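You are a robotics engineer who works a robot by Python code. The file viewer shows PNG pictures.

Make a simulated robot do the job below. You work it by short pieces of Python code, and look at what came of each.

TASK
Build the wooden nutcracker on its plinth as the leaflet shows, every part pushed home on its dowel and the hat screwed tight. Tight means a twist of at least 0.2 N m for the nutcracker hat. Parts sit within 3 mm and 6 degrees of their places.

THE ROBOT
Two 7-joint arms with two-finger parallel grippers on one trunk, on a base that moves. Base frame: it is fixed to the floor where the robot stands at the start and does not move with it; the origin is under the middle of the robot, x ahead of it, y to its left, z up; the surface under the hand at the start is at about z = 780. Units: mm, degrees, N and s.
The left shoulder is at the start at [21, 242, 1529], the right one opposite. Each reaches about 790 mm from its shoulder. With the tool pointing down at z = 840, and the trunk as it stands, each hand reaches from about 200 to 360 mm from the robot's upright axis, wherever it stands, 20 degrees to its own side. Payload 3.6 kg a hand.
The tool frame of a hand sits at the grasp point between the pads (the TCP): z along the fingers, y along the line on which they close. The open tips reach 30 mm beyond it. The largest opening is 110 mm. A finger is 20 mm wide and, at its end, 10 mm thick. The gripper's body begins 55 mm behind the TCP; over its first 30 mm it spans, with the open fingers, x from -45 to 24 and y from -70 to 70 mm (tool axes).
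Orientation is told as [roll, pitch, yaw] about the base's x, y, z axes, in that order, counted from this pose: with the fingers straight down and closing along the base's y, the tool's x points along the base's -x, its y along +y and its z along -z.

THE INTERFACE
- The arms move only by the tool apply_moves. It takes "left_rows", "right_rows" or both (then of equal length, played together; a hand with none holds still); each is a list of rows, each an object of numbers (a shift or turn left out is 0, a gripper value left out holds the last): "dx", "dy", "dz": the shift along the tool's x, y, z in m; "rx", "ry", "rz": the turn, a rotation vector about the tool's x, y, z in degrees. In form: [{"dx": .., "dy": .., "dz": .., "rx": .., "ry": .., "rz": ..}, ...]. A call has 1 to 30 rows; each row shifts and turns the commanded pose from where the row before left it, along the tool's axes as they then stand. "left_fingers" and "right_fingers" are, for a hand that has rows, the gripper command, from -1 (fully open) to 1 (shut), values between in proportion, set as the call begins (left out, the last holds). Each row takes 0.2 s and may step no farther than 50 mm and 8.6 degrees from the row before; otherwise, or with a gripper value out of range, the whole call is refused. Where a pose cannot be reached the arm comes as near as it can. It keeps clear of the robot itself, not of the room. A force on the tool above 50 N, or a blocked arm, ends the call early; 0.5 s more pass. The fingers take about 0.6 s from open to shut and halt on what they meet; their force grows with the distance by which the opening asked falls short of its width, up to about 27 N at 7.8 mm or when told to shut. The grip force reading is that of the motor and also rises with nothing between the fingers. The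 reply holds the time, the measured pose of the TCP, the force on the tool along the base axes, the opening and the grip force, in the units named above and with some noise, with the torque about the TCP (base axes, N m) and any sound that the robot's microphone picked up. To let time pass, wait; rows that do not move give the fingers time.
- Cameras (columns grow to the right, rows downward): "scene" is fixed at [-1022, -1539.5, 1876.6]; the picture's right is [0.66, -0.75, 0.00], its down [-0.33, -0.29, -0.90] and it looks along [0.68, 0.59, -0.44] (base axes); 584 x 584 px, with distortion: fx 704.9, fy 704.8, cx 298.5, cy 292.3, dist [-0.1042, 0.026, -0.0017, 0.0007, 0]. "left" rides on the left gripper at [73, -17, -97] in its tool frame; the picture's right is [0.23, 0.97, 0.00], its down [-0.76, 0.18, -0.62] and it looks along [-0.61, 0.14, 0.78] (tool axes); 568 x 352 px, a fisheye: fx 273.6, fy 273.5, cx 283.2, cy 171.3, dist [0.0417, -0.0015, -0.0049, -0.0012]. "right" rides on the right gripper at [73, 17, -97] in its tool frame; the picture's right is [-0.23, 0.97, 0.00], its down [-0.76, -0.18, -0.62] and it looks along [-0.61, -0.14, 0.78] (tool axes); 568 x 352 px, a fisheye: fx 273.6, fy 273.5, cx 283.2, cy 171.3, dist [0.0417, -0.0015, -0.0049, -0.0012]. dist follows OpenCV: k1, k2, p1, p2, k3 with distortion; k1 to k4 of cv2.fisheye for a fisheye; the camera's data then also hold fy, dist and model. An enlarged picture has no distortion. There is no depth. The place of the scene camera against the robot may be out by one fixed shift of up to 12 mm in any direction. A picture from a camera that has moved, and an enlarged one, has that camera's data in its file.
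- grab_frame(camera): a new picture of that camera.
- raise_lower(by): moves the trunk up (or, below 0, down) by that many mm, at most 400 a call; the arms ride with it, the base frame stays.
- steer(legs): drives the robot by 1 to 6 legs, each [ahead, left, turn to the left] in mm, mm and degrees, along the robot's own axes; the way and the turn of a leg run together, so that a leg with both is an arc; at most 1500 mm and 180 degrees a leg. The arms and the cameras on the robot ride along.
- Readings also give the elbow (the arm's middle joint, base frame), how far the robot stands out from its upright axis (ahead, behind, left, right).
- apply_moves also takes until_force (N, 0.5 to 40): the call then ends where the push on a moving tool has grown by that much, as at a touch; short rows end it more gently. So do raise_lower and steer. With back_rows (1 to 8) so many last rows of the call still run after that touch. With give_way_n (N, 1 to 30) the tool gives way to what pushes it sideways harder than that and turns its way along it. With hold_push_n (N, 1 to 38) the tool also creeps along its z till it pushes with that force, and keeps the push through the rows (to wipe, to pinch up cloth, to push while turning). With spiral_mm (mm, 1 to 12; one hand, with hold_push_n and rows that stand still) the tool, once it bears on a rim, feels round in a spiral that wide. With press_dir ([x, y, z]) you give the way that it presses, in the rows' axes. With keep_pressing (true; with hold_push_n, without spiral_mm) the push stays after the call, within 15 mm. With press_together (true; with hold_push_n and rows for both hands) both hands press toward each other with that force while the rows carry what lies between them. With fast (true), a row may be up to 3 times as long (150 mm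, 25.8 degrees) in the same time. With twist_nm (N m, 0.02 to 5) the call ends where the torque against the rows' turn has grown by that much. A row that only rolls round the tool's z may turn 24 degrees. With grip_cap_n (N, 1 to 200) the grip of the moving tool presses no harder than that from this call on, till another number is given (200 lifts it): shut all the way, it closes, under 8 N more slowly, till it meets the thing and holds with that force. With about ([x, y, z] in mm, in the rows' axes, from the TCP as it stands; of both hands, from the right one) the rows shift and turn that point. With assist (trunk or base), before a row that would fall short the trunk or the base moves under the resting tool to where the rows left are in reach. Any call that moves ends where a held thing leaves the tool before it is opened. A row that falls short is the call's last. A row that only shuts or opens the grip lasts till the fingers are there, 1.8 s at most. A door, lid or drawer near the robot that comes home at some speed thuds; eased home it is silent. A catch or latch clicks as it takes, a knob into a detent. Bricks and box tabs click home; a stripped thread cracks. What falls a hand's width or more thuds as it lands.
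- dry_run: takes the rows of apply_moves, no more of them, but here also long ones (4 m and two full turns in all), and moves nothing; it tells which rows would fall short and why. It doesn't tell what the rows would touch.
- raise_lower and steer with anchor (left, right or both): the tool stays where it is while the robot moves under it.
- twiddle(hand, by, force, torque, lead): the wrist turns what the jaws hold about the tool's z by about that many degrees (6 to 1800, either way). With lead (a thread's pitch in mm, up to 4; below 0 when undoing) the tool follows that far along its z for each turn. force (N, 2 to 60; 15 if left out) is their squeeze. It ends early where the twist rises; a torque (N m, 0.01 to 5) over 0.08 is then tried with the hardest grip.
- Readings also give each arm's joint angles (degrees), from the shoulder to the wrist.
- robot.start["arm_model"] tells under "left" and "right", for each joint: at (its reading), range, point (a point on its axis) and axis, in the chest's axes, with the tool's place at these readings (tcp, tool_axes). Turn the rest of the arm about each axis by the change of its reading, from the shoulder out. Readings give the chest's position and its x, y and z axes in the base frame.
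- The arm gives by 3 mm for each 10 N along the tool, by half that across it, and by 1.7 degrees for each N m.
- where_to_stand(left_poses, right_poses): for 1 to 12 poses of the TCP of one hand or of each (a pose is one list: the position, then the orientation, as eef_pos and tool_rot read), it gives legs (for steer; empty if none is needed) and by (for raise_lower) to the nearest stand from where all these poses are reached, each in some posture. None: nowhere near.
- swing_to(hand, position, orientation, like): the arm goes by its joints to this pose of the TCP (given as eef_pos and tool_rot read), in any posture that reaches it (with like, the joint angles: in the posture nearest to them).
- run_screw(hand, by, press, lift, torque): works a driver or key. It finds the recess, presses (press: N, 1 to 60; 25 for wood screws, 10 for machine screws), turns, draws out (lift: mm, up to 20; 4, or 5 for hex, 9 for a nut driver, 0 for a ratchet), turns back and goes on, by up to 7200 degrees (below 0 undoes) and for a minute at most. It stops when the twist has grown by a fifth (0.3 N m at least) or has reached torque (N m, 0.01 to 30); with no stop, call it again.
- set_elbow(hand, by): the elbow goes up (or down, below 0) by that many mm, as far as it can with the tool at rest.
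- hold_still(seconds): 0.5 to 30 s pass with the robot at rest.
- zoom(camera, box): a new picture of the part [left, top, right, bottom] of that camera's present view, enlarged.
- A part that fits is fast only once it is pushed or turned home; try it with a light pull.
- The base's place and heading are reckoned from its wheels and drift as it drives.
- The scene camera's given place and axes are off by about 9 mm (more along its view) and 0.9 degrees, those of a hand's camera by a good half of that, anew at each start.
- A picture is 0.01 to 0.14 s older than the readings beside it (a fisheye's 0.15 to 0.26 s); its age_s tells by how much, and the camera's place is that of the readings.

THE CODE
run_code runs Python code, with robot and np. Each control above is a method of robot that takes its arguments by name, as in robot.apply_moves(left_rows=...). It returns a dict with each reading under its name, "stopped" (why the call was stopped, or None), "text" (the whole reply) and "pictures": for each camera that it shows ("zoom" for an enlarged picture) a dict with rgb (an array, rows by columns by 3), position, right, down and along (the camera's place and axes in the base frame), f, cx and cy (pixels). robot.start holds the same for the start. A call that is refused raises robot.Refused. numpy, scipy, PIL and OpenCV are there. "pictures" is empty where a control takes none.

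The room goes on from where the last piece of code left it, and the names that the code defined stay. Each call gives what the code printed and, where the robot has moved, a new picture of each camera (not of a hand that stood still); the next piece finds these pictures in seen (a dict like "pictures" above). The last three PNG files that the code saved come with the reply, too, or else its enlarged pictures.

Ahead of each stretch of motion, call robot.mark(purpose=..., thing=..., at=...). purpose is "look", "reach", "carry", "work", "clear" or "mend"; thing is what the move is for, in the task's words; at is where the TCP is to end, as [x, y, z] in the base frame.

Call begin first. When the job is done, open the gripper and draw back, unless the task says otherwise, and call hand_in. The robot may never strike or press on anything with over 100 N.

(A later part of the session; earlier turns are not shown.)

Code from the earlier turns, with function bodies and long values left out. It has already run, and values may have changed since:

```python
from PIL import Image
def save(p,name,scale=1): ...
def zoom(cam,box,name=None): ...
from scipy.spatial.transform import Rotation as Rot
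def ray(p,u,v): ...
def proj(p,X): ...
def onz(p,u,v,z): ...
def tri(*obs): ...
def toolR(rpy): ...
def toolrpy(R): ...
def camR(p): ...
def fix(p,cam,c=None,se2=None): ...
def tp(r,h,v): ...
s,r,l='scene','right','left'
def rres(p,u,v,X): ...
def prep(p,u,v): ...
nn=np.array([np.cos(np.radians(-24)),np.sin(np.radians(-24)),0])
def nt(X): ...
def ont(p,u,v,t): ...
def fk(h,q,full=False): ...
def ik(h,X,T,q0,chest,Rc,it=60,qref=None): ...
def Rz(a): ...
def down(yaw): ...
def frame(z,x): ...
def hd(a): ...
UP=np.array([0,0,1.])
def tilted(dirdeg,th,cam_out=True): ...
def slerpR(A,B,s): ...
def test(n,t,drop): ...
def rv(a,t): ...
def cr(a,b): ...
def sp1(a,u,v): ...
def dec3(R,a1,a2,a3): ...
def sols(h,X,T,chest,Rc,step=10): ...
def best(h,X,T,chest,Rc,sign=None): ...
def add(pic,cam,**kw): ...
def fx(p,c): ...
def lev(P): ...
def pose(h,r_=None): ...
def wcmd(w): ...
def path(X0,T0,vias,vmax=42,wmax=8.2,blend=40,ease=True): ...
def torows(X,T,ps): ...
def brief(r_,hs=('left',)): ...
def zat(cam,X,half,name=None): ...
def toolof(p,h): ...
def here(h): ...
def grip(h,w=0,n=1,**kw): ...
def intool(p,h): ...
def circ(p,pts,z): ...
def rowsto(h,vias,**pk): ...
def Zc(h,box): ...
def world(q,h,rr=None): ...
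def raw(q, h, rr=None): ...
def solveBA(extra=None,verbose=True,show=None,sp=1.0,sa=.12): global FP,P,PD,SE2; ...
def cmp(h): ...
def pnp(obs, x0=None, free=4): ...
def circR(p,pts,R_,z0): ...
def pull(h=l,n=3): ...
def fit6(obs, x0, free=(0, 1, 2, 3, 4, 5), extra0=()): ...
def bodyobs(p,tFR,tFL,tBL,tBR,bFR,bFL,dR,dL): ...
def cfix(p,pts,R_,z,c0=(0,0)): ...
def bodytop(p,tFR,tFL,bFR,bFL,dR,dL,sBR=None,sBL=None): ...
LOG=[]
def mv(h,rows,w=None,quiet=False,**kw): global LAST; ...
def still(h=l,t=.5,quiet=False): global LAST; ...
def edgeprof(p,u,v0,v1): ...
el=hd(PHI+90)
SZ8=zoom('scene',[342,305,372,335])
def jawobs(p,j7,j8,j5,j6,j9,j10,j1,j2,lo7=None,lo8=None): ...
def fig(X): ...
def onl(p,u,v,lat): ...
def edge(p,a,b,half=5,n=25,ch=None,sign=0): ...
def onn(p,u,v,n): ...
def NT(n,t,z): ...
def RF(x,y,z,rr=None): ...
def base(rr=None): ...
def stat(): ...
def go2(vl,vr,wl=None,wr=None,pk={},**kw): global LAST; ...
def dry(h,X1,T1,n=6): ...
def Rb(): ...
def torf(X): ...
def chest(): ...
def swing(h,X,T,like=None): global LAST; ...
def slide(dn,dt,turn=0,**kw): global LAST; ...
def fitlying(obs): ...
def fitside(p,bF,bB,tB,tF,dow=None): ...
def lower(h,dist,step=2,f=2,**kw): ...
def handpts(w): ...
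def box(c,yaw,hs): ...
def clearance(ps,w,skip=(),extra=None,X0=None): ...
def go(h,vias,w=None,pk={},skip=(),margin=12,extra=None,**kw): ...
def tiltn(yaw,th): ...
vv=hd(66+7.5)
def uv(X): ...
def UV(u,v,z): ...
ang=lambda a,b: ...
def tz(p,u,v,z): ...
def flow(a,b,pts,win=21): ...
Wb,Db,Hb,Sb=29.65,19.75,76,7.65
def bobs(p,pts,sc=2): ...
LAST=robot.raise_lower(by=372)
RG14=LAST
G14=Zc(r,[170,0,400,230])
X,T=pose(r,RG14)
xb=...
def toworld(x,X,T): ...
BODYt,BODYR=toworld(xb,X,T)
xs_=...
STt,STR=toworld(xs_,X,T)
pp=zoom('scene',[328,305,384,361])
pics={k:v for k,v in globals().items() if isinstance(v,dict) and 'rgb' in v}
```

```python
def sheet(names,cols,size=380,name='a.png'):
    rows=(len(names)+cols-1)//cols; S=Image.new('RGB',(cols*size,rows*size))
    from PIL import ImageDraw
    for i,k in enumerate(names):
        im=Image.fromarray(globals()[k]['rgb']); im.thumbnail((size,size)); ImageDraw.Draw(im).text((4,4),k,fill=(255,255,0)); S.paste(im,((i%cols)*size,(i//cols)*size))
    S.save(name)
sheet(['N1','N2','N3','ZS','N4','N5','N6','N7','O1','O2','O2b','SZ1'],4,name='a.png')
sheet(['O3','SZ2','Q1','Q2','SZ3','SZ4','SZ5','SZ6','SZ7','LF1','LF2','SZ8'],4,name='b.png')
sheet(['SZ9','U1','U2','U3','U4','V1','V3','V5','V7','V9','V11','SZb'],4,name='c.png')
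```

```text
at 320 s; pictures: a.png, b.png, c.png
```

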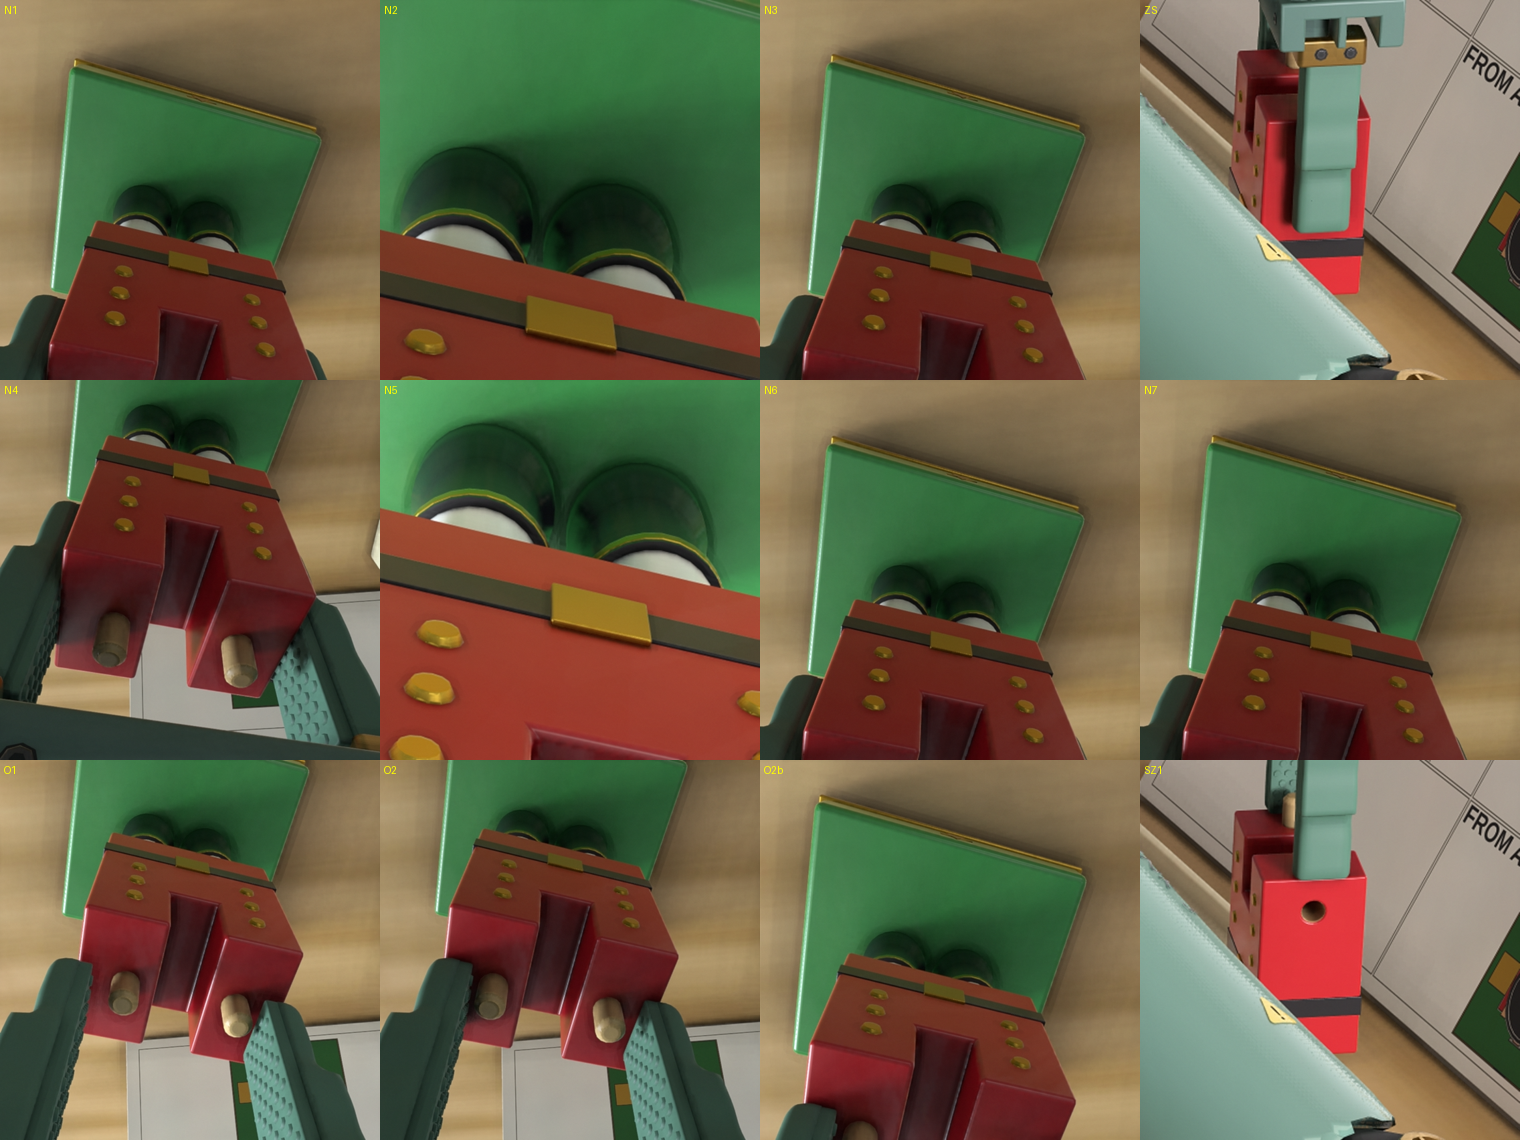

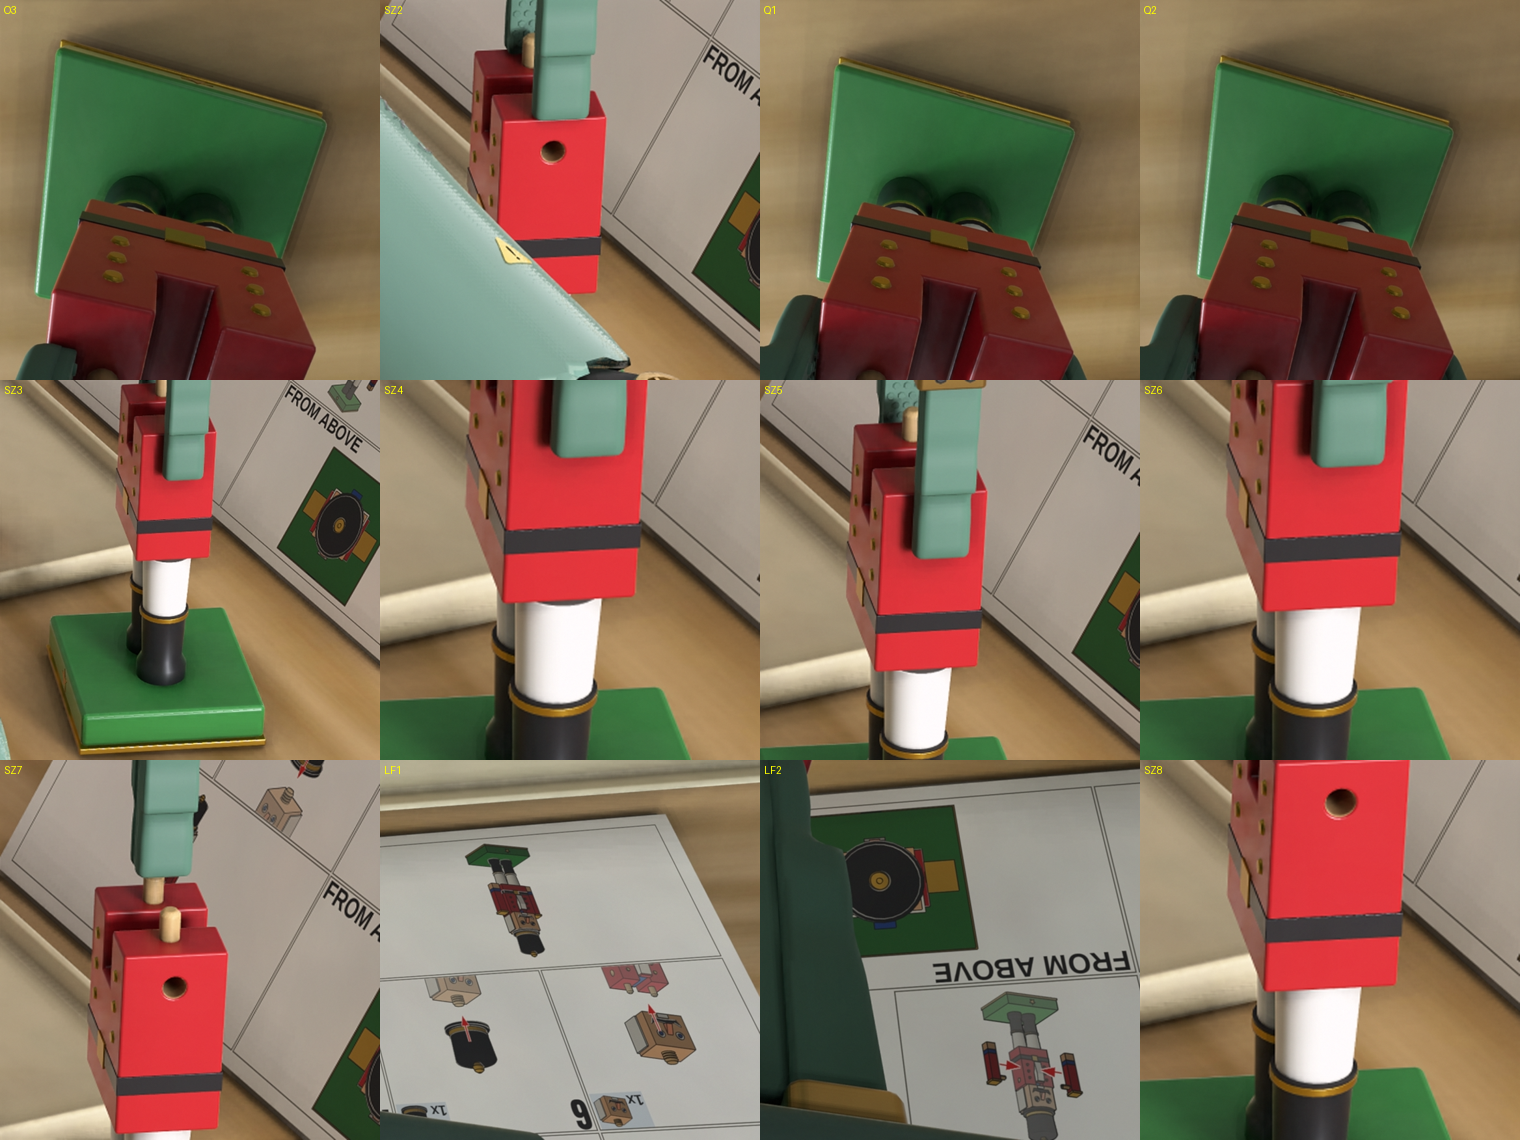

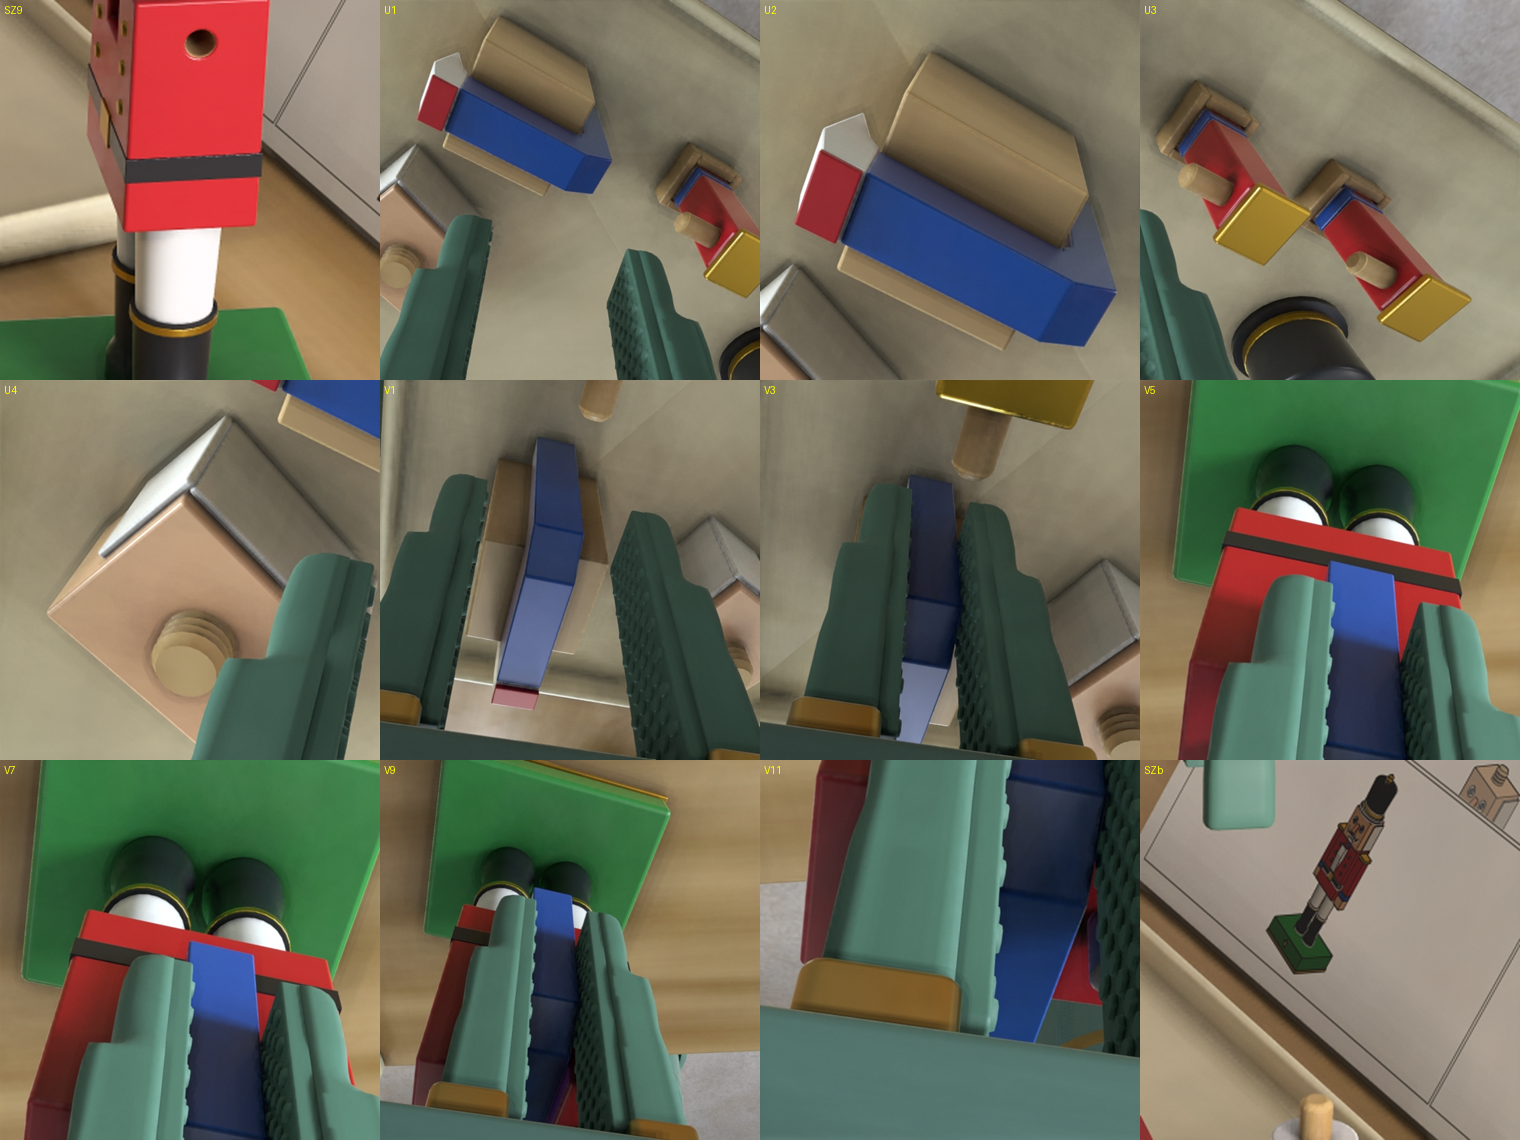

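```python
save(SZ8,'a.png',2)
print({k:v for k,v in SZ8.items() if k!='rgb'})
LG=zoom('scene',[338,300,368,330]); save(LG,'b.png',2); print({k:v for k,v in LG.items() if k!='rgb'})
```

```text
{'position': array([-1022. , -1539.5,  1876.6]), 'right': array([ 0.66, -0.75,  0.  ]), 'down': array([-0.33, -0.29, -0.9 ]), 'along': array([ 0.68,  0.59, -0.44]), 'f': 10608.4, 'cx': -589.2, 'cy': -125.9, 'age_s': 0.112}
{'position': array([-1022. , -1539.5,  1876.6]), 'right': array([ 0.66, -0.75,  0.  ]), 'down': array([-0.33, -0.29, -0.9 ]), 'along': array([ 0.68,  0.59, -0.44]), 'f': 10608.4, 'cx': -528.9, 'cy': -50.2, 'age_s': 0.069}
at 320 s; pictures: a.png, b.png
```

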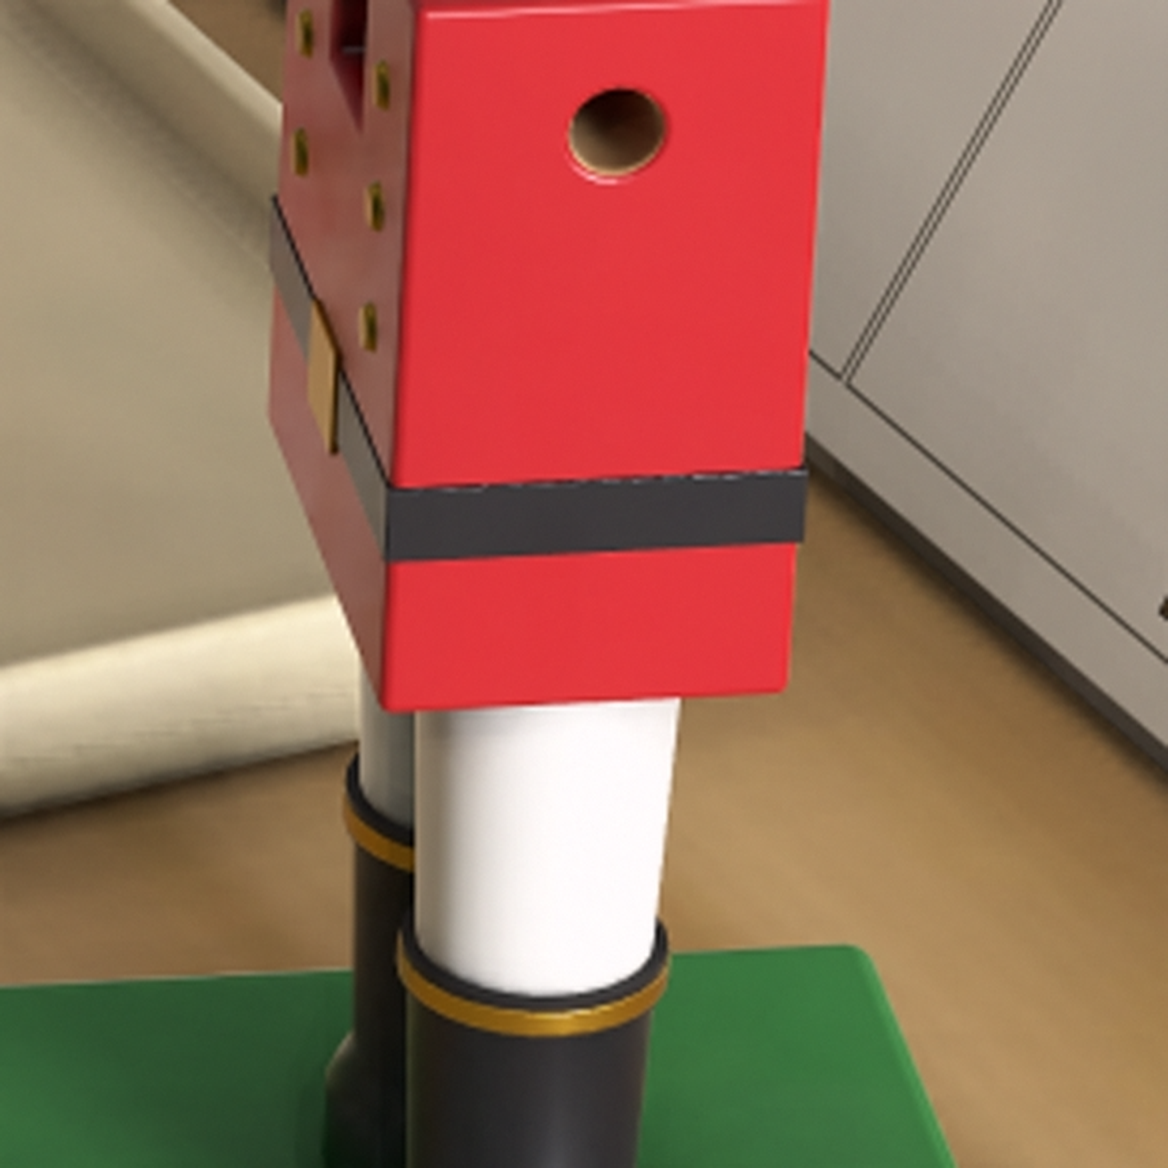

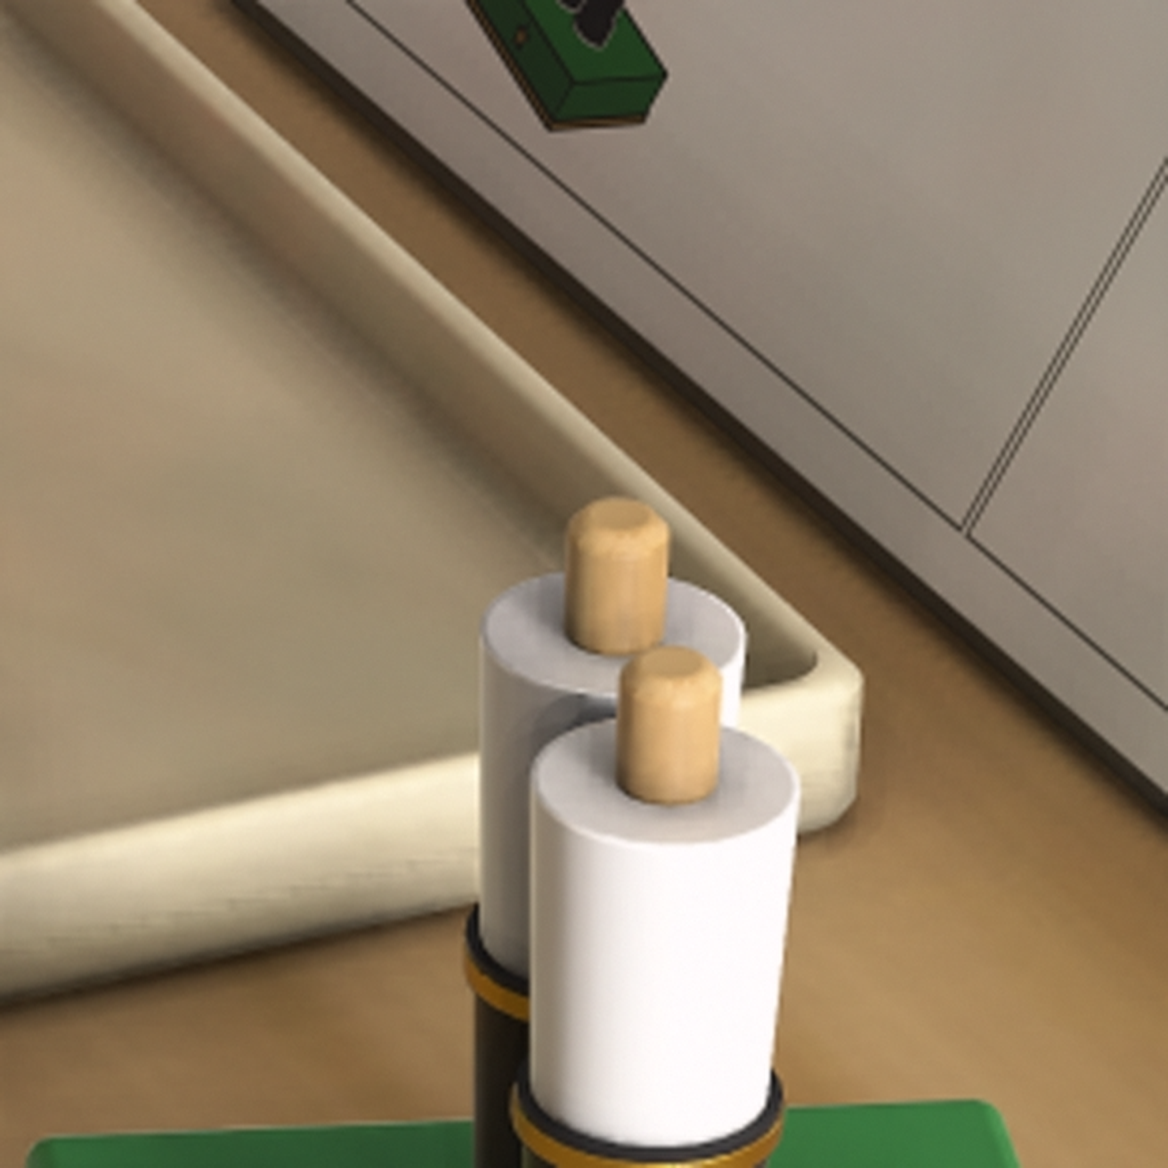

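```python
X,T=pose(r)
TS=frame(STR[:,2],STR[:,1]); XS=STt+STR@[0,-2.5,7-30]
print(nt(XS),toolrpy(TS))
robot.mark(purpose='mend',thing='toy arm',at=[float(v) for v in XS])
go(r,[(X-T[:,2]*42,T,8),(XS-TS[:,2]*38,TS)],pk=dict(vmax=25))
still(r,quiet=True); RH1=LAST
H1=Zc(r,[190,0,390,200]); save(H1,'a.png',2)
```

```text
[602.97  26.36 883.8 ] [ -0.07 -17.87  73.34]
near {'head': 18}
t 322.7 stopped: None
  right [557.4, -232.0, 920.2] [0.1, -17.8, 73.1] F [1.5, -0.1, -0.4] M [0.0, 0.0, 0.01] w 77.7 0.1 q [64.3, 30.9, -64.8, 70.3, 108.6, -97.3, -36.7] elb [251.1, -303.4, 1122.3]
  > right joints allow a turn about the tool's z of: [220.0, -140.0]
  > stops so far: 2, the hardest at 56 N
at 323 s; pictures: scene, right, a.png
```

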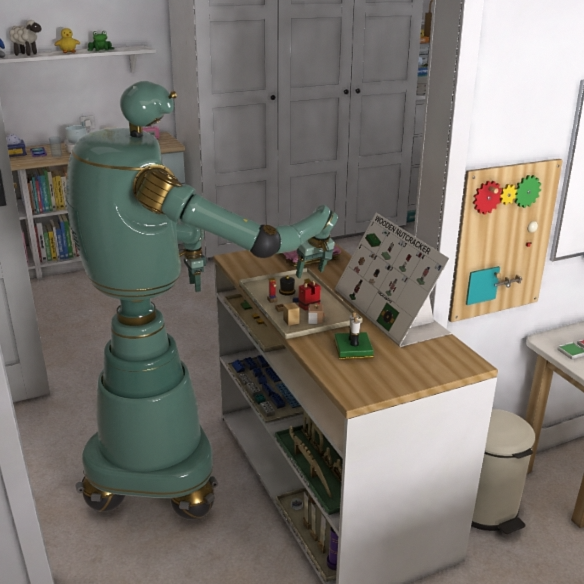

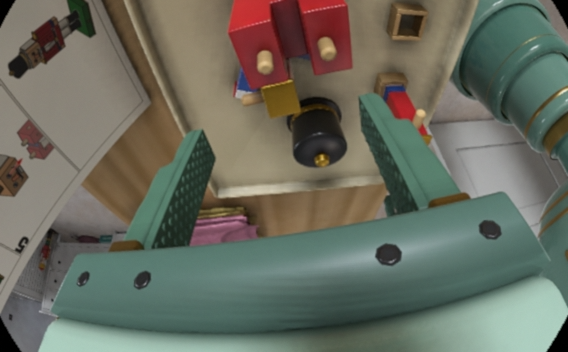

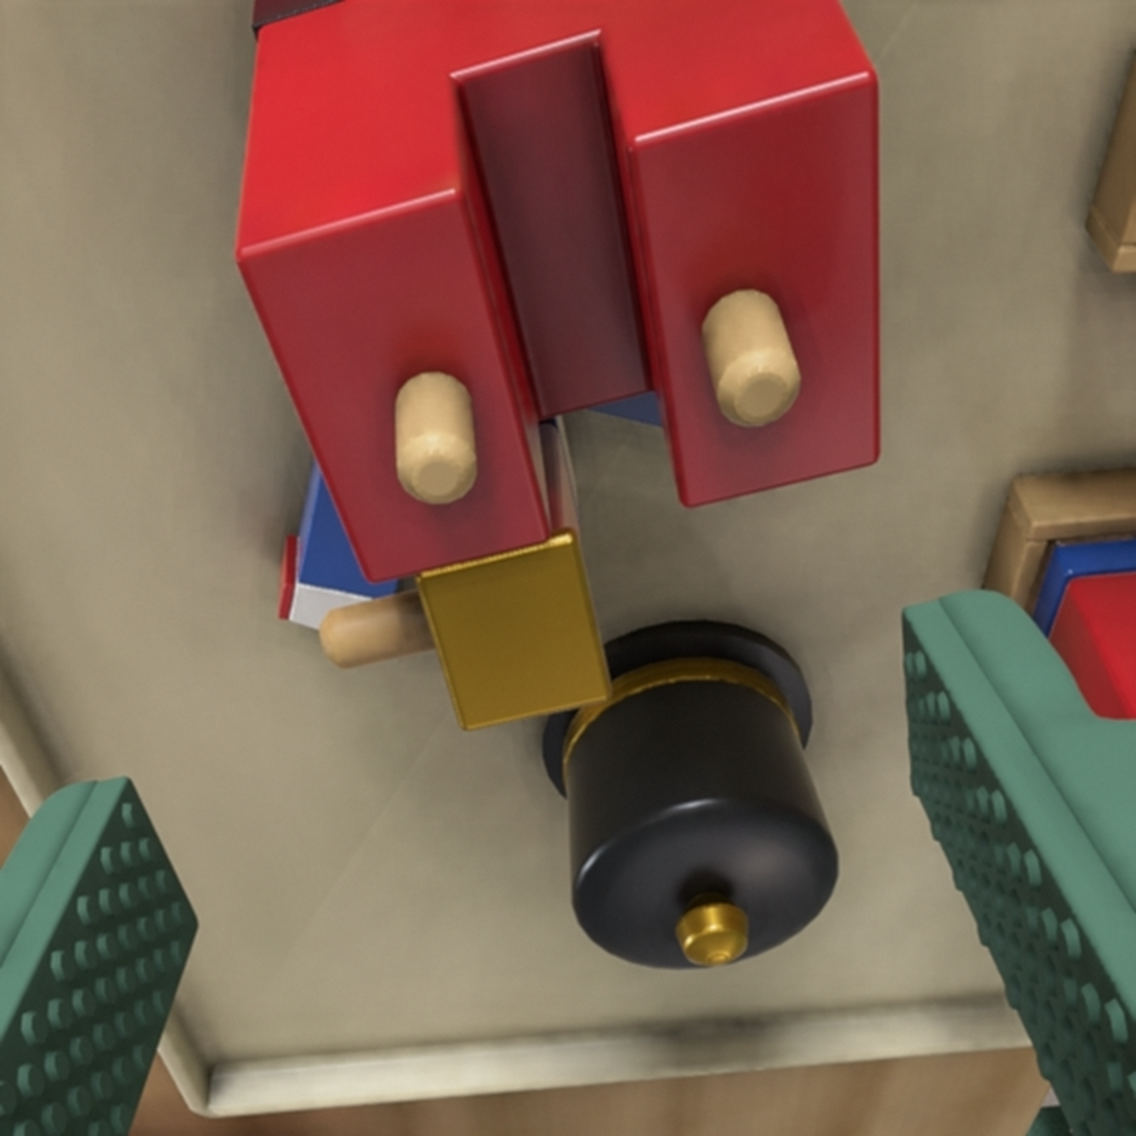

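```python
h1=world(H1,r,RH1); g14=world(G14,r,RG14); X,T=pose(r)
E_=[]
for a,b in zip([(445,686),(489,821),(328,872),(268,741)],[(416,572),(574,531),(611,697),(464,731)]):
    Q,e=tri((g14,a[0]/2,a[1]/2),(h1,b[0]/2,b[1]/2)); E_.append(T.T@(Q-X)); print(nt(Q),E_[-1],e)
print(np.mean(E_,0))
Q,e=tri((g14,303/2,552/2),(h1,324/2,640/2)); print('dowel tip',T.T@(Q-X),e)
# body in this view: model x toward camera = body's back
xb2=fit6(bobs(H1,[((238,255),(Db,-Wb,0)),((457,190),(Db,-Sb,0)),((633,140),(Db,Sb,0)),((876,72),(Db,Wb,0)),((878,461),(-Db,Wb,0)),((686,507),(-Db,Sb,0)),((549,542),(-Db,-Sb,0)),((369,583),(-Db,-Wb,0)),((452,75),(Db,-Sb,24.4)),((601,31),(Db,Sb,24.4))]),[32,12,53,0,18,0])
Bt2,BR2=toworld(xb2,X,T); print(nt(Bt2),toolrpy(BR2))
print('front edge mid in tool',xb2[:3]+Rot.from_rotvec(np.radians(xb2[3:6])).as_matrix()@[-Db,-12,0])
HS=Zc(r,[370,0,450,60]); save(HS,'a.png',1.5)
```

```text
[612.54  22.89 857.01] [ 12.66 -10.04  62.17] [0.3, 0.3]
[593.44  20.2  857.12] [12.91  9.25 62.  ] [0.0, 0.0]
[590.76  40.04 863.76] [-8.17  9.45 61.76] [0.2, 0.2]
[609.82  42.86 863.44] [-8.5  -9.81 62.17] [0.4, 0.4]
[ 2.22 -0.29 62.03]
dowel tip [  2.35 -25.91  73.06] [0.3, 0.3]
pose [31.42 14.09 55.27  0.12 18.22 -0.42] extra [] res [0.2 0.5 0.5 0.  0.1 0.4 0.4 0.2 0.2 0.2]
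[591.08   0.07 857.91] [-0.09  0.52 73.53]
front edge mid in tool [12.57  2.23 61.44]
at 323 s; pictures: a.png
```

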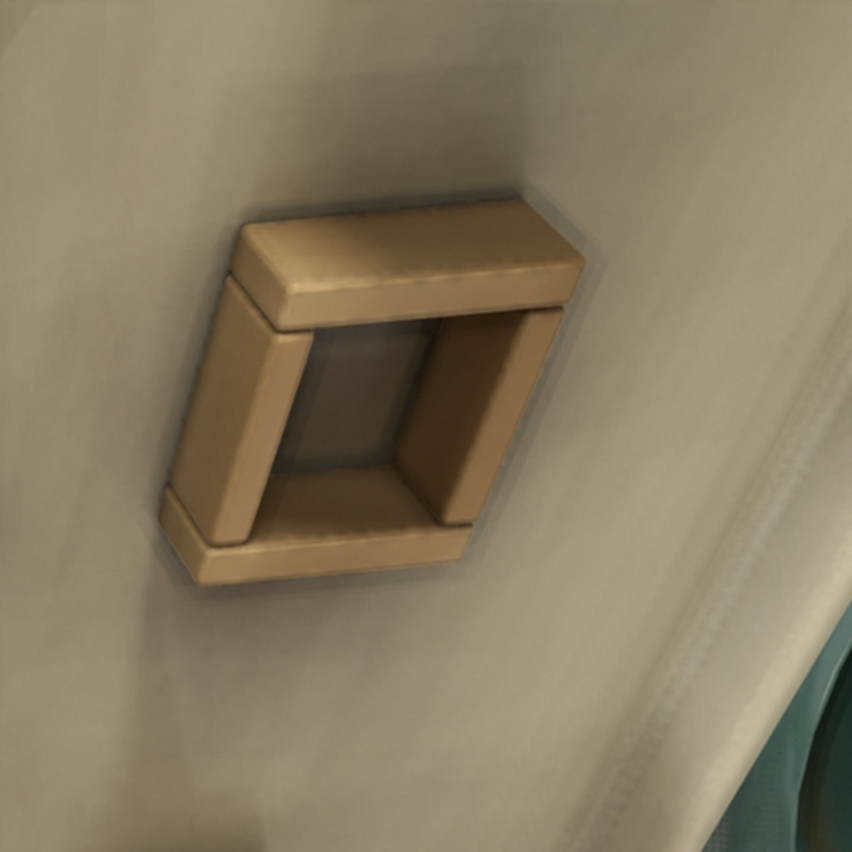

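```python
hs=world(HS,r,RH1)
for z in (794,796,798):
    c=np.array([nt(onz(hs,u/1.5,v/1.5,z)) for u,v in [(314,331),(531,311),(441,523),(248,541)]]); print(z,c.mean(0),[round(np.linalg.norm(c[i]-c[(i+1)%4]),1) for i in range(4)],np.degrees(np.arctan2(*(c[0]+c[3]-c[1]-c[2])[1::-1])))
print('foot',nt(onz(hs,243/1.5,226/1.5,781.8)),[nt(onz(hs,291/1.5,284/1.5,z)) for z in (794,796,798)])
X,T=pose(r); XS=X+T@[-0.8,-0.3,37.3]
robot.mark(purpose='mend',thing='toy arm',at=[float(v) for v in XS])
go(r,[(XS,T)],w=29,pk=dict(vmax=10),until_force=3)
still(r,quiet=True); RH2=LAST
H2=Zc(r,[230,70,350,190]); save(H2,'a.png',1.5)
```

```text
794 [493.69  20.59 794.  ] [np.float64(20.2), np.float64(18.9), np.float64(19.6), np.float64(19.0)] -2.2474943673409844
796 [494.79  19.59 796.  ] [np.float64(20.0), np.float64(18.7), np.float64(19.4), np.float64(18.8)] -2.2474943673410595
798 [495.89  18.59 798.  ] [np.float64(19.8), np.float64(18.5), np.float64(19.2), np.float64(18.6)] -2.2474943673409746
foot [507.18   6.08 781.8 ] [array([506.82,   6.47, 794.  ]), array([507.78,   5.62, 796.  ]), array([508.74,   4.77, 798.  ])]
t 325.3 stopped: None
  right [561.2, -220.5, 885.4] [0.5, -17.8, 73.1] F [-0.1, 0.3, -0.3] M [-0.01, 0.0, 0.02] w 29.7 0.0 q [61.5, 27.6, -64.9, 65.9, 104.7, -93.3, -40.4] elb [260.7, -290.7, 1109.5]
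  > right joints allow a turn about the tool's z of: [220.0, -130.0]
  > stops so far: 2, the hardest at 56 N
at 326 s; pictures: scene, right, a.png
```

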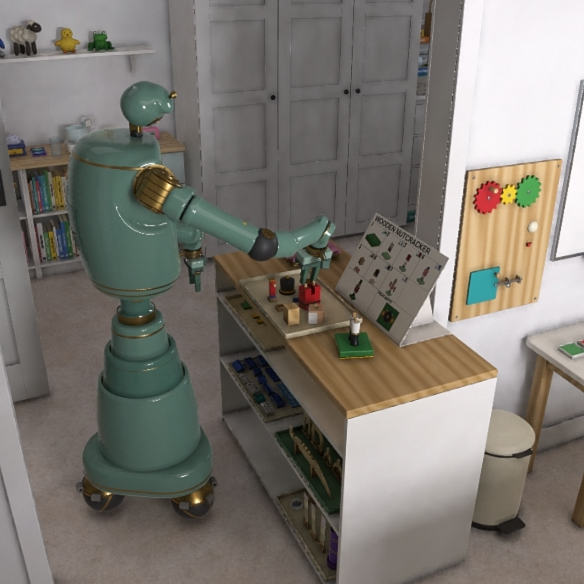

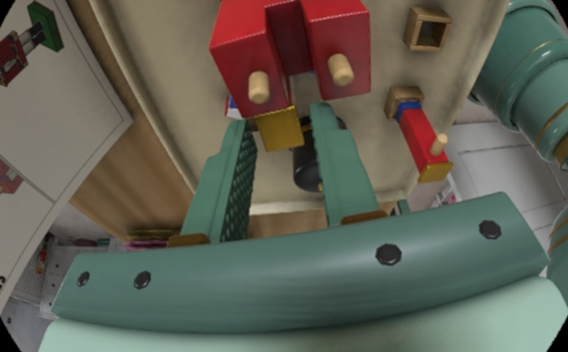

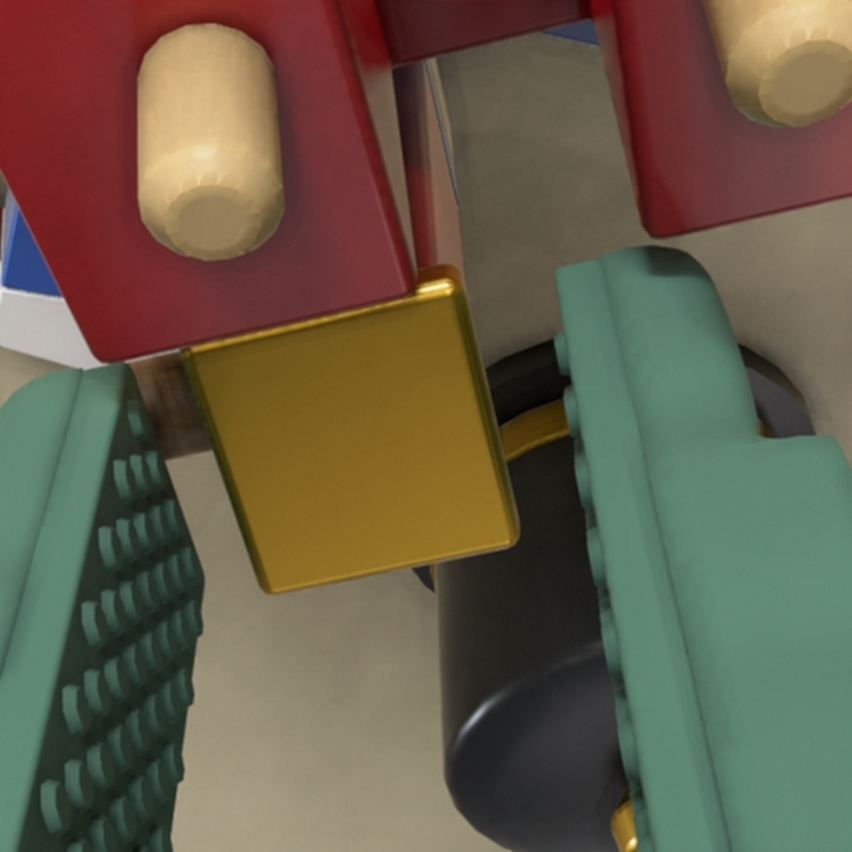

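```python
grip(r,0,1,grip_cap_n=20)
X,T=pose(r)
robot.mark(purpose='mend',thing='toy arm',at=[float(v) for v in X-T[:,2]*25+vv*6])
go(r,[(X-T[:,2]*8+vv*2.5,T,3),(X-T[:,2]*26+vv*9,T)],pk=dict(vmax=9),until_force=5)
still(r); RH3=LAST
H3=Zc(r,[220,40,360,180]); save(H3,'a.png',1.5)
pp=zoom('scene',[280,255,340,315]); save(pp,'b.png',1.5)
```

```text
t 326.9 stopped: None
  right [561.4, -220.0, 885.4] [0.1, -17.6, 73.2] F [0.0, -0.1, -0.2] M [0.0, 0.02, -0.02] w 19.2 15.9 q [61.4, 27.7, -65.0, 66.3, 104.1, -93.0, -40.2] elb [256.3, -289.2, 1108.8]
  > right joints allow a turn about the tool's z of: [220.0, -130.0]
  > stops so far: 2, the hardest at 56 N
t 328.3 stopped: None
  right [562.8, -219.0, 909.0] [0.0, -17.6, 73.2] F [0.4, 0.2, -1.0] M [-0.01, -0.01, 0.01] w 19.2 16.6 q [63.4, 29.1, -65.0, 69.6, 106.5, -95.9, -36.6] elb [260.2, -295.3, 1115.5]
  > right joints allow a turn about the tool's z of: [240.0, -130.0]
  > stops so far: 2, the hardest at 56 N
t 328.8 stopped: None
  right [562.7, -219.1, 908.7] [0.1, -17.6, 73.2] F [0.8, 0.3, 0.4] M [-0.02, 0.01, 0.01] w 19.2 16.1 q [63.4, 29.1, -65.0, 69.5, 106.5, -95.9, -36.6] elb [260.2, -295.3, 1115.5]
  > stops so far: 2, the hardest at 56 N
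at 329 s; pictures: scene, right, a.png, b.png
```

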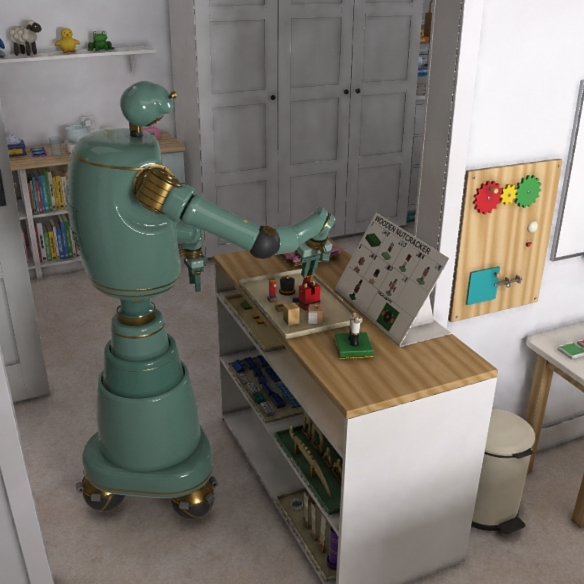

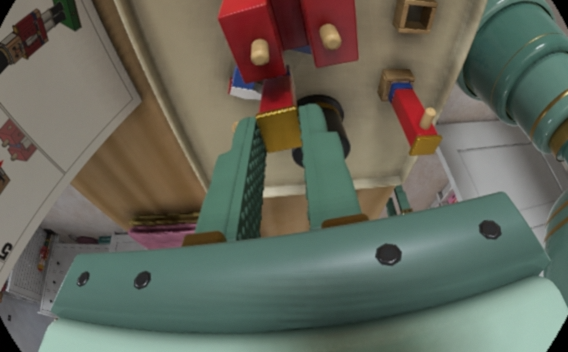

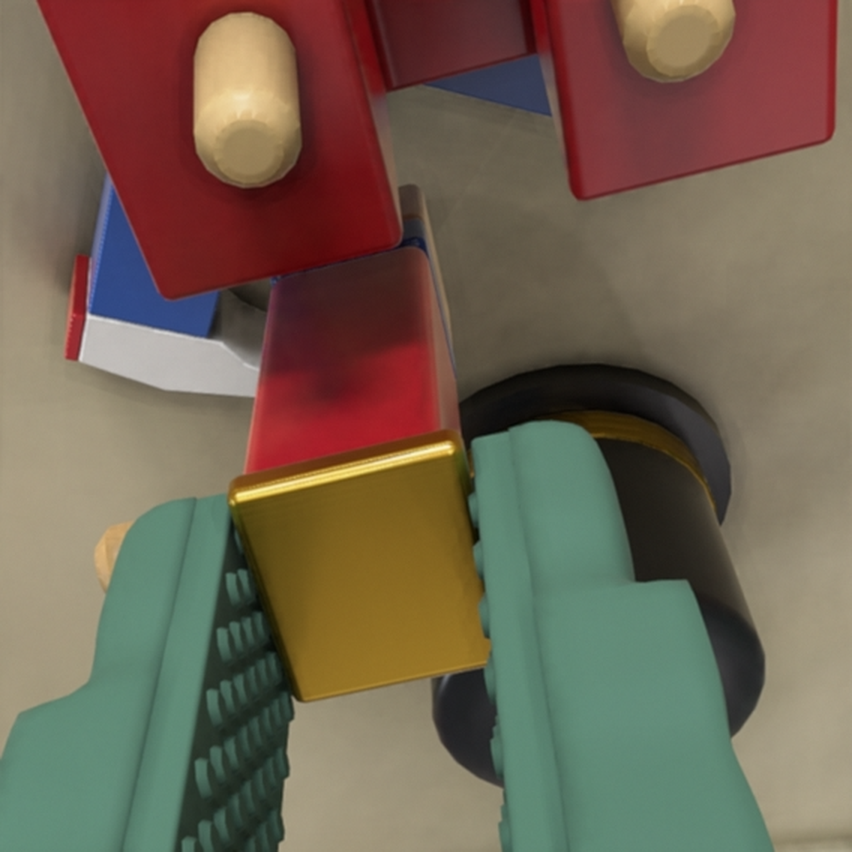

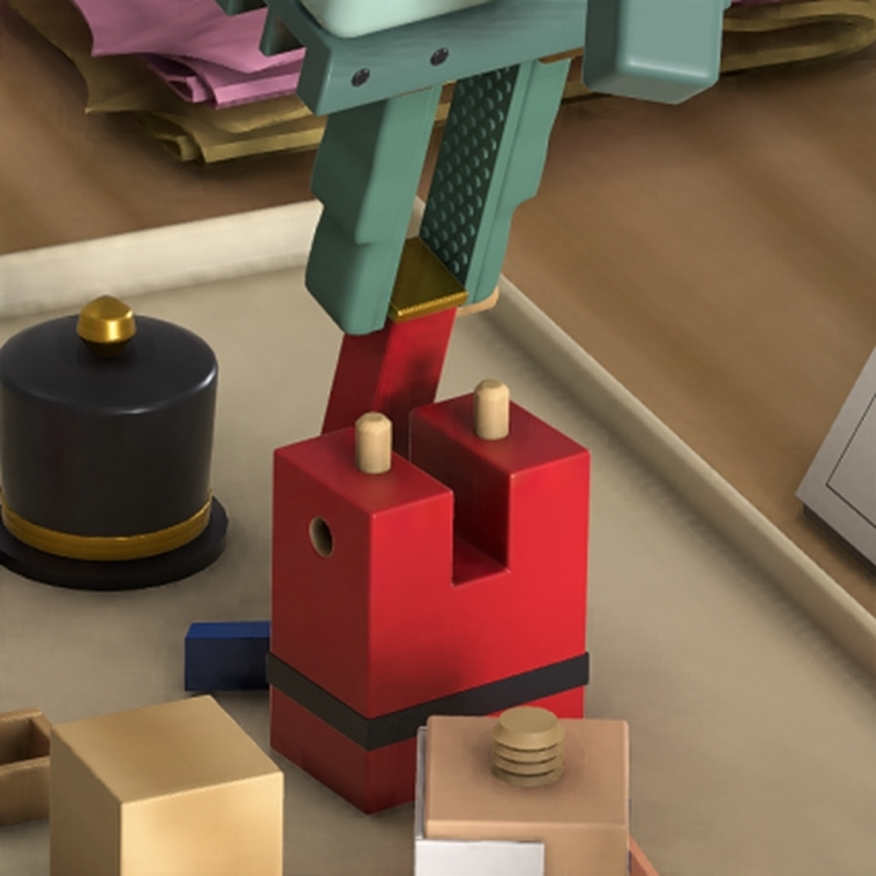

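```python
Xl,Tl=pose(l); Xr,Tr=pose(r)
vl=[(Xl+[0,0,170]-nn*8,down(-10),60),(RF(380,330,985),down(45))]
vr=[(Xr+[0,0,55]+vv*12,tiltn(80,0)@Rot.from_euler('y',8,degrees=True).as_matrix(),30),(NT(575,10,1035),down(105))]
print(toolrpy(vr[0][1]),toolrpy(Tr))
STK2=np.array([[x_,y_,z_] for x_ in (-7,13) for y_ in (-9,9) for z_ in (50,75,103)],float)
pl_=path(Xl,Tl,vl); print(len(pl_),clearance(pl_,64,(),None,(Xl,Tl)))
c_,Rc_=chest()
for v in vl:
    b=best(l,v[0],v[1],c_,Rc_); print(None if b is None else (round(b[0]),b[1].round(),nt(b[2]).round()))
# stand S1 checks
def chestat(n,t): return NT(n,t,0)+Rz(-25.8)@np.array([32.9,-2,1259.]),Rc_
c1_,_=chestat(170,-30)
for nm,X_,T_ in [('stick',NT(690,-450,882),down(137.7)),('body',NT(591,0,853),down(73.5)),('bodyplace',NT(598,-291,950),down(137.7)),('jaw',NT(605,55,813),down(132))]:
    for sg in (-1,):
        b=best(r,X_,T_,c1_,Rc_,sg); print(nm,None if b is None else (round(b[0]),b[1].round(),nt(b[2]).round()))
for th in (90,75,60):
  for up in (1,-1):
    z_=el*np.sin(np.radians(th))-UP*np.cos(np.radians(th)); T_=frame(z_,UP*up); X_=NT(598,-291,945)-el*23
    for sg in (-1,1):
        b=best(r,X_,T_,c1_,Rc_,sg); print('jawplace',th,up,sg,None if b is None else (round(b[0]),b[1].round(),nt(b[2]).round()))
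```

```text
[-0.  8. 80.] [  0.1 -17.6  73.2]
12 {'top': np.float64(32.12901832065455), 'front': np.float64(32.22484007517603), 'tray': np.float64(169.4454934446839), 'arm1': np.float64(335.0547480683291), 'block': np.float64(485.3377190263882), 'head': np.float64(507.88258800601716), 'hat': np.float64(313.9002242298801), 'figure': np.float64(709.9683220596143), 'plinth': np.float64(672.0876524839003), 'leaflet': np.float64(478.5363489815705)}
(14, array([  -8.,   24.,    1.,  130.,   87., -149.,   92.]), array([ 89., 584., 973.]))
(23, array([  70.,   71.,  -77.,  121., -134.,  102.,  -92.]), array([ 252.,  736., 1207.]))
stick (53, array([  52.,   42.,  -47.,   64.,   91., -105., -119.]), array([ 403., -474., 1105.]))
body (25, array([ 64.,   2., -88.,  75.,  90., -99.,   6.]), array([ 483., -264., 1094.]))
bodyplace (36, array([ 83.,  52., -96., 108., 105., -92., -78.]), array([ 419., -508., 1209.]))
jaw (10, array([ 63., -13., -94.,  49.,  89., -87., -65.]), array([ 469., -182., 1099.]))
jawplace 90 1 -1 (25, array([  61.,   63., -104.,   81., -139.,  -74.,   56.]), array([ 341., -544., 1157.]))
jawplace 90 1 1 (49, array([   8.,   30.,    4.,   81.,  -90.,   97., -123.]), array([ 252., -432.,  989.]))
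jawplace 90 -1 -1 (25, array([  61.,   63., -104.,   81., -139.,  -74., -124.]), array([ 341., -544., 1157.]))
jawplace 90 -1 1 (63, array([ 47.,  63., -84.,  81., -10.,  72.,  23.]), array([ 320., -545., 1136.]))
jawplace 75 1 -1 (33, array([  10.,   18.,   19.,   91.,  130., -115.,  139.]), array([ 265., -383.,  967.]))
jawplace 75 1 1 (53, array([  15.,   58.,  -30.,   91.,  -58.,   64., -116.]), array([ 263., -533., 1087.]))
jawplace 75 -1 -1 (35, array([  13.,   12.,   25.,   91.,  129., -127.,  -35.]), array([ 279., -353.,  961.]))
jawplace 75 -1 1 (53, array([ 55.,  69., -88.,  91., -17.,  54.,  41.]), array([ 313., -559., 1168.]))
jawplace 60 1 -1 (39, array([  9.,  47.,  -9.,  99., 125., -79., 131.]), array([ 251., -501., 1043.]))
jawplace 60 1 1 (45, array([  66.,   72.,  -95.,   99.,  -36.,   42., -113.]), array([ 314., -566., 1194.]))
jawplace 60 -1 -1 (45, array([  10.,   25.,   12.,   99.,  119., -110.,  -35.]), array([ 261., -414.,  980.]))
jawplace 60 -1 1 (45, array([ 66.,  72., -95.,  99., -36.,  42.,  67.]), array([ 314., -566., 1194.]))
at 329 s; pictures: none, as the robot has not moved
```

```python
vl=[(Xl+[0,0,150]-nn*4,down(-12),60),(RF(420,325,965),down(45))]
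vr=[(Xr+[0,0,55]+vv*14,toolR([0,-11,78]),30),(NT(560,10,1030),down(105))]
pr_=path(Xr,Tr,vr); print(clearance(pr_,20,(),STK2,(Xr,Tr)))
pl_=path(Xl,Tl,vl); print(clearance(pl_,64,(),None,(Xl,Tl)))
robot.mark(purpose='mend',thing='toy arm',at=[float(v) for v in vr[-1][0]])
go2(vl,vr)
assert LAST['right_grip_width']>18
robot.mark(purpose='mend',thing='toy arm',at=[float(v) for v in pose(r)[0]+NT(107,-243,0)])
slide(170-base()[0],-30-base()[1]); stat()
```

```text
{'top': np.float64(30.782544364474013), 'front': np.float64(50.78254436447406), 'tray': np.float64(15.78254436447401), 'arm1': np.float64(67.78771125512324), 'block': np.float64(93.6438479144601), 'head': np.float64(77.80099613879436), 'hat': np.float64(45.394077683884916), 'figure': np.float64(170.15594792562894), 'plinth': np.float64(198.06002213447937), 'leaflet': np.float64(130.21337530815637)}
{'top': np.float64(32.01221656246332), 'front': np.float64(32.10042806918126), 'tray': np.float64(169.41566535278486), 'arm1': np.float64(335.0220023782313), 'block': np.float64(485.3134288111771), 'head': np.float64(507.8441018535878), 'hat': np.float64(313.8527540017557), 'figure': np.float64(692.1368887546217), 'plinth': np.float64(672.0550265155895), 'leaflet': np.float64(472.1314578094951)}
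t 331.7 stopped: None
  left [663.7, 279.6, 965.7] [0.0, -0.1, 45.2] F [-0.6, -0.3, 0.6] M [-0.03, 0.0, 0.0] w 63.9 0.0 q [35.6, 50.4, -30.9, 111.0, 110.5, -135.4, 158.8] elb [516.1, 515.2, 1090.0]
  right [514.9, -219.4, 1030.2] [-0.1, -0.2, 105.0] F [0.2, 0.6, 0.0] M [0.02, -0.04, 0.0] w 19.2 16.3 q [78.0, 36.8, -72.0, 93.8, 118.6, -121.2, -35.1] elb [249.1, -333.1, 1187.2]
  > left joints allow a turn about the tool's z of: [340.0, -20.0]
  > right joints allow a turn about the tool's z of: [240.0, -160.0]
  > stops so far: 2, the hardest at 56 N
stopped None base [169.96 -32.37  -1.6 ] tcp [601.56 278.67 965.1 ] elbow [ 366.53  433.35 1089.9 ] F [1.1, 0.3, -0.1] []
base [169.96 -32.37  -1.6 ] chest [ 206.21  -31.67 1259.1 ] bow 5.2 travel [-372.0, 391.0] out [560.0, 293.0, 551.0, 480.0]
left tcp [601.56 278.67 965.1 ] elbow [ 366.53  433.35 1089.9 ] [35.5, 50.3, -30.8, 111.0, 110.4, -135.4, 158.6]
right tcp [ 666.84 -238.71 1030.8 ] elbow [ 468.56 -446.85 1186.5 ] [78.0, 36.8, -72.0, 93.8, 118.6, -121.2, -35.1]
at 334 s; pictures: scene, right, left
```

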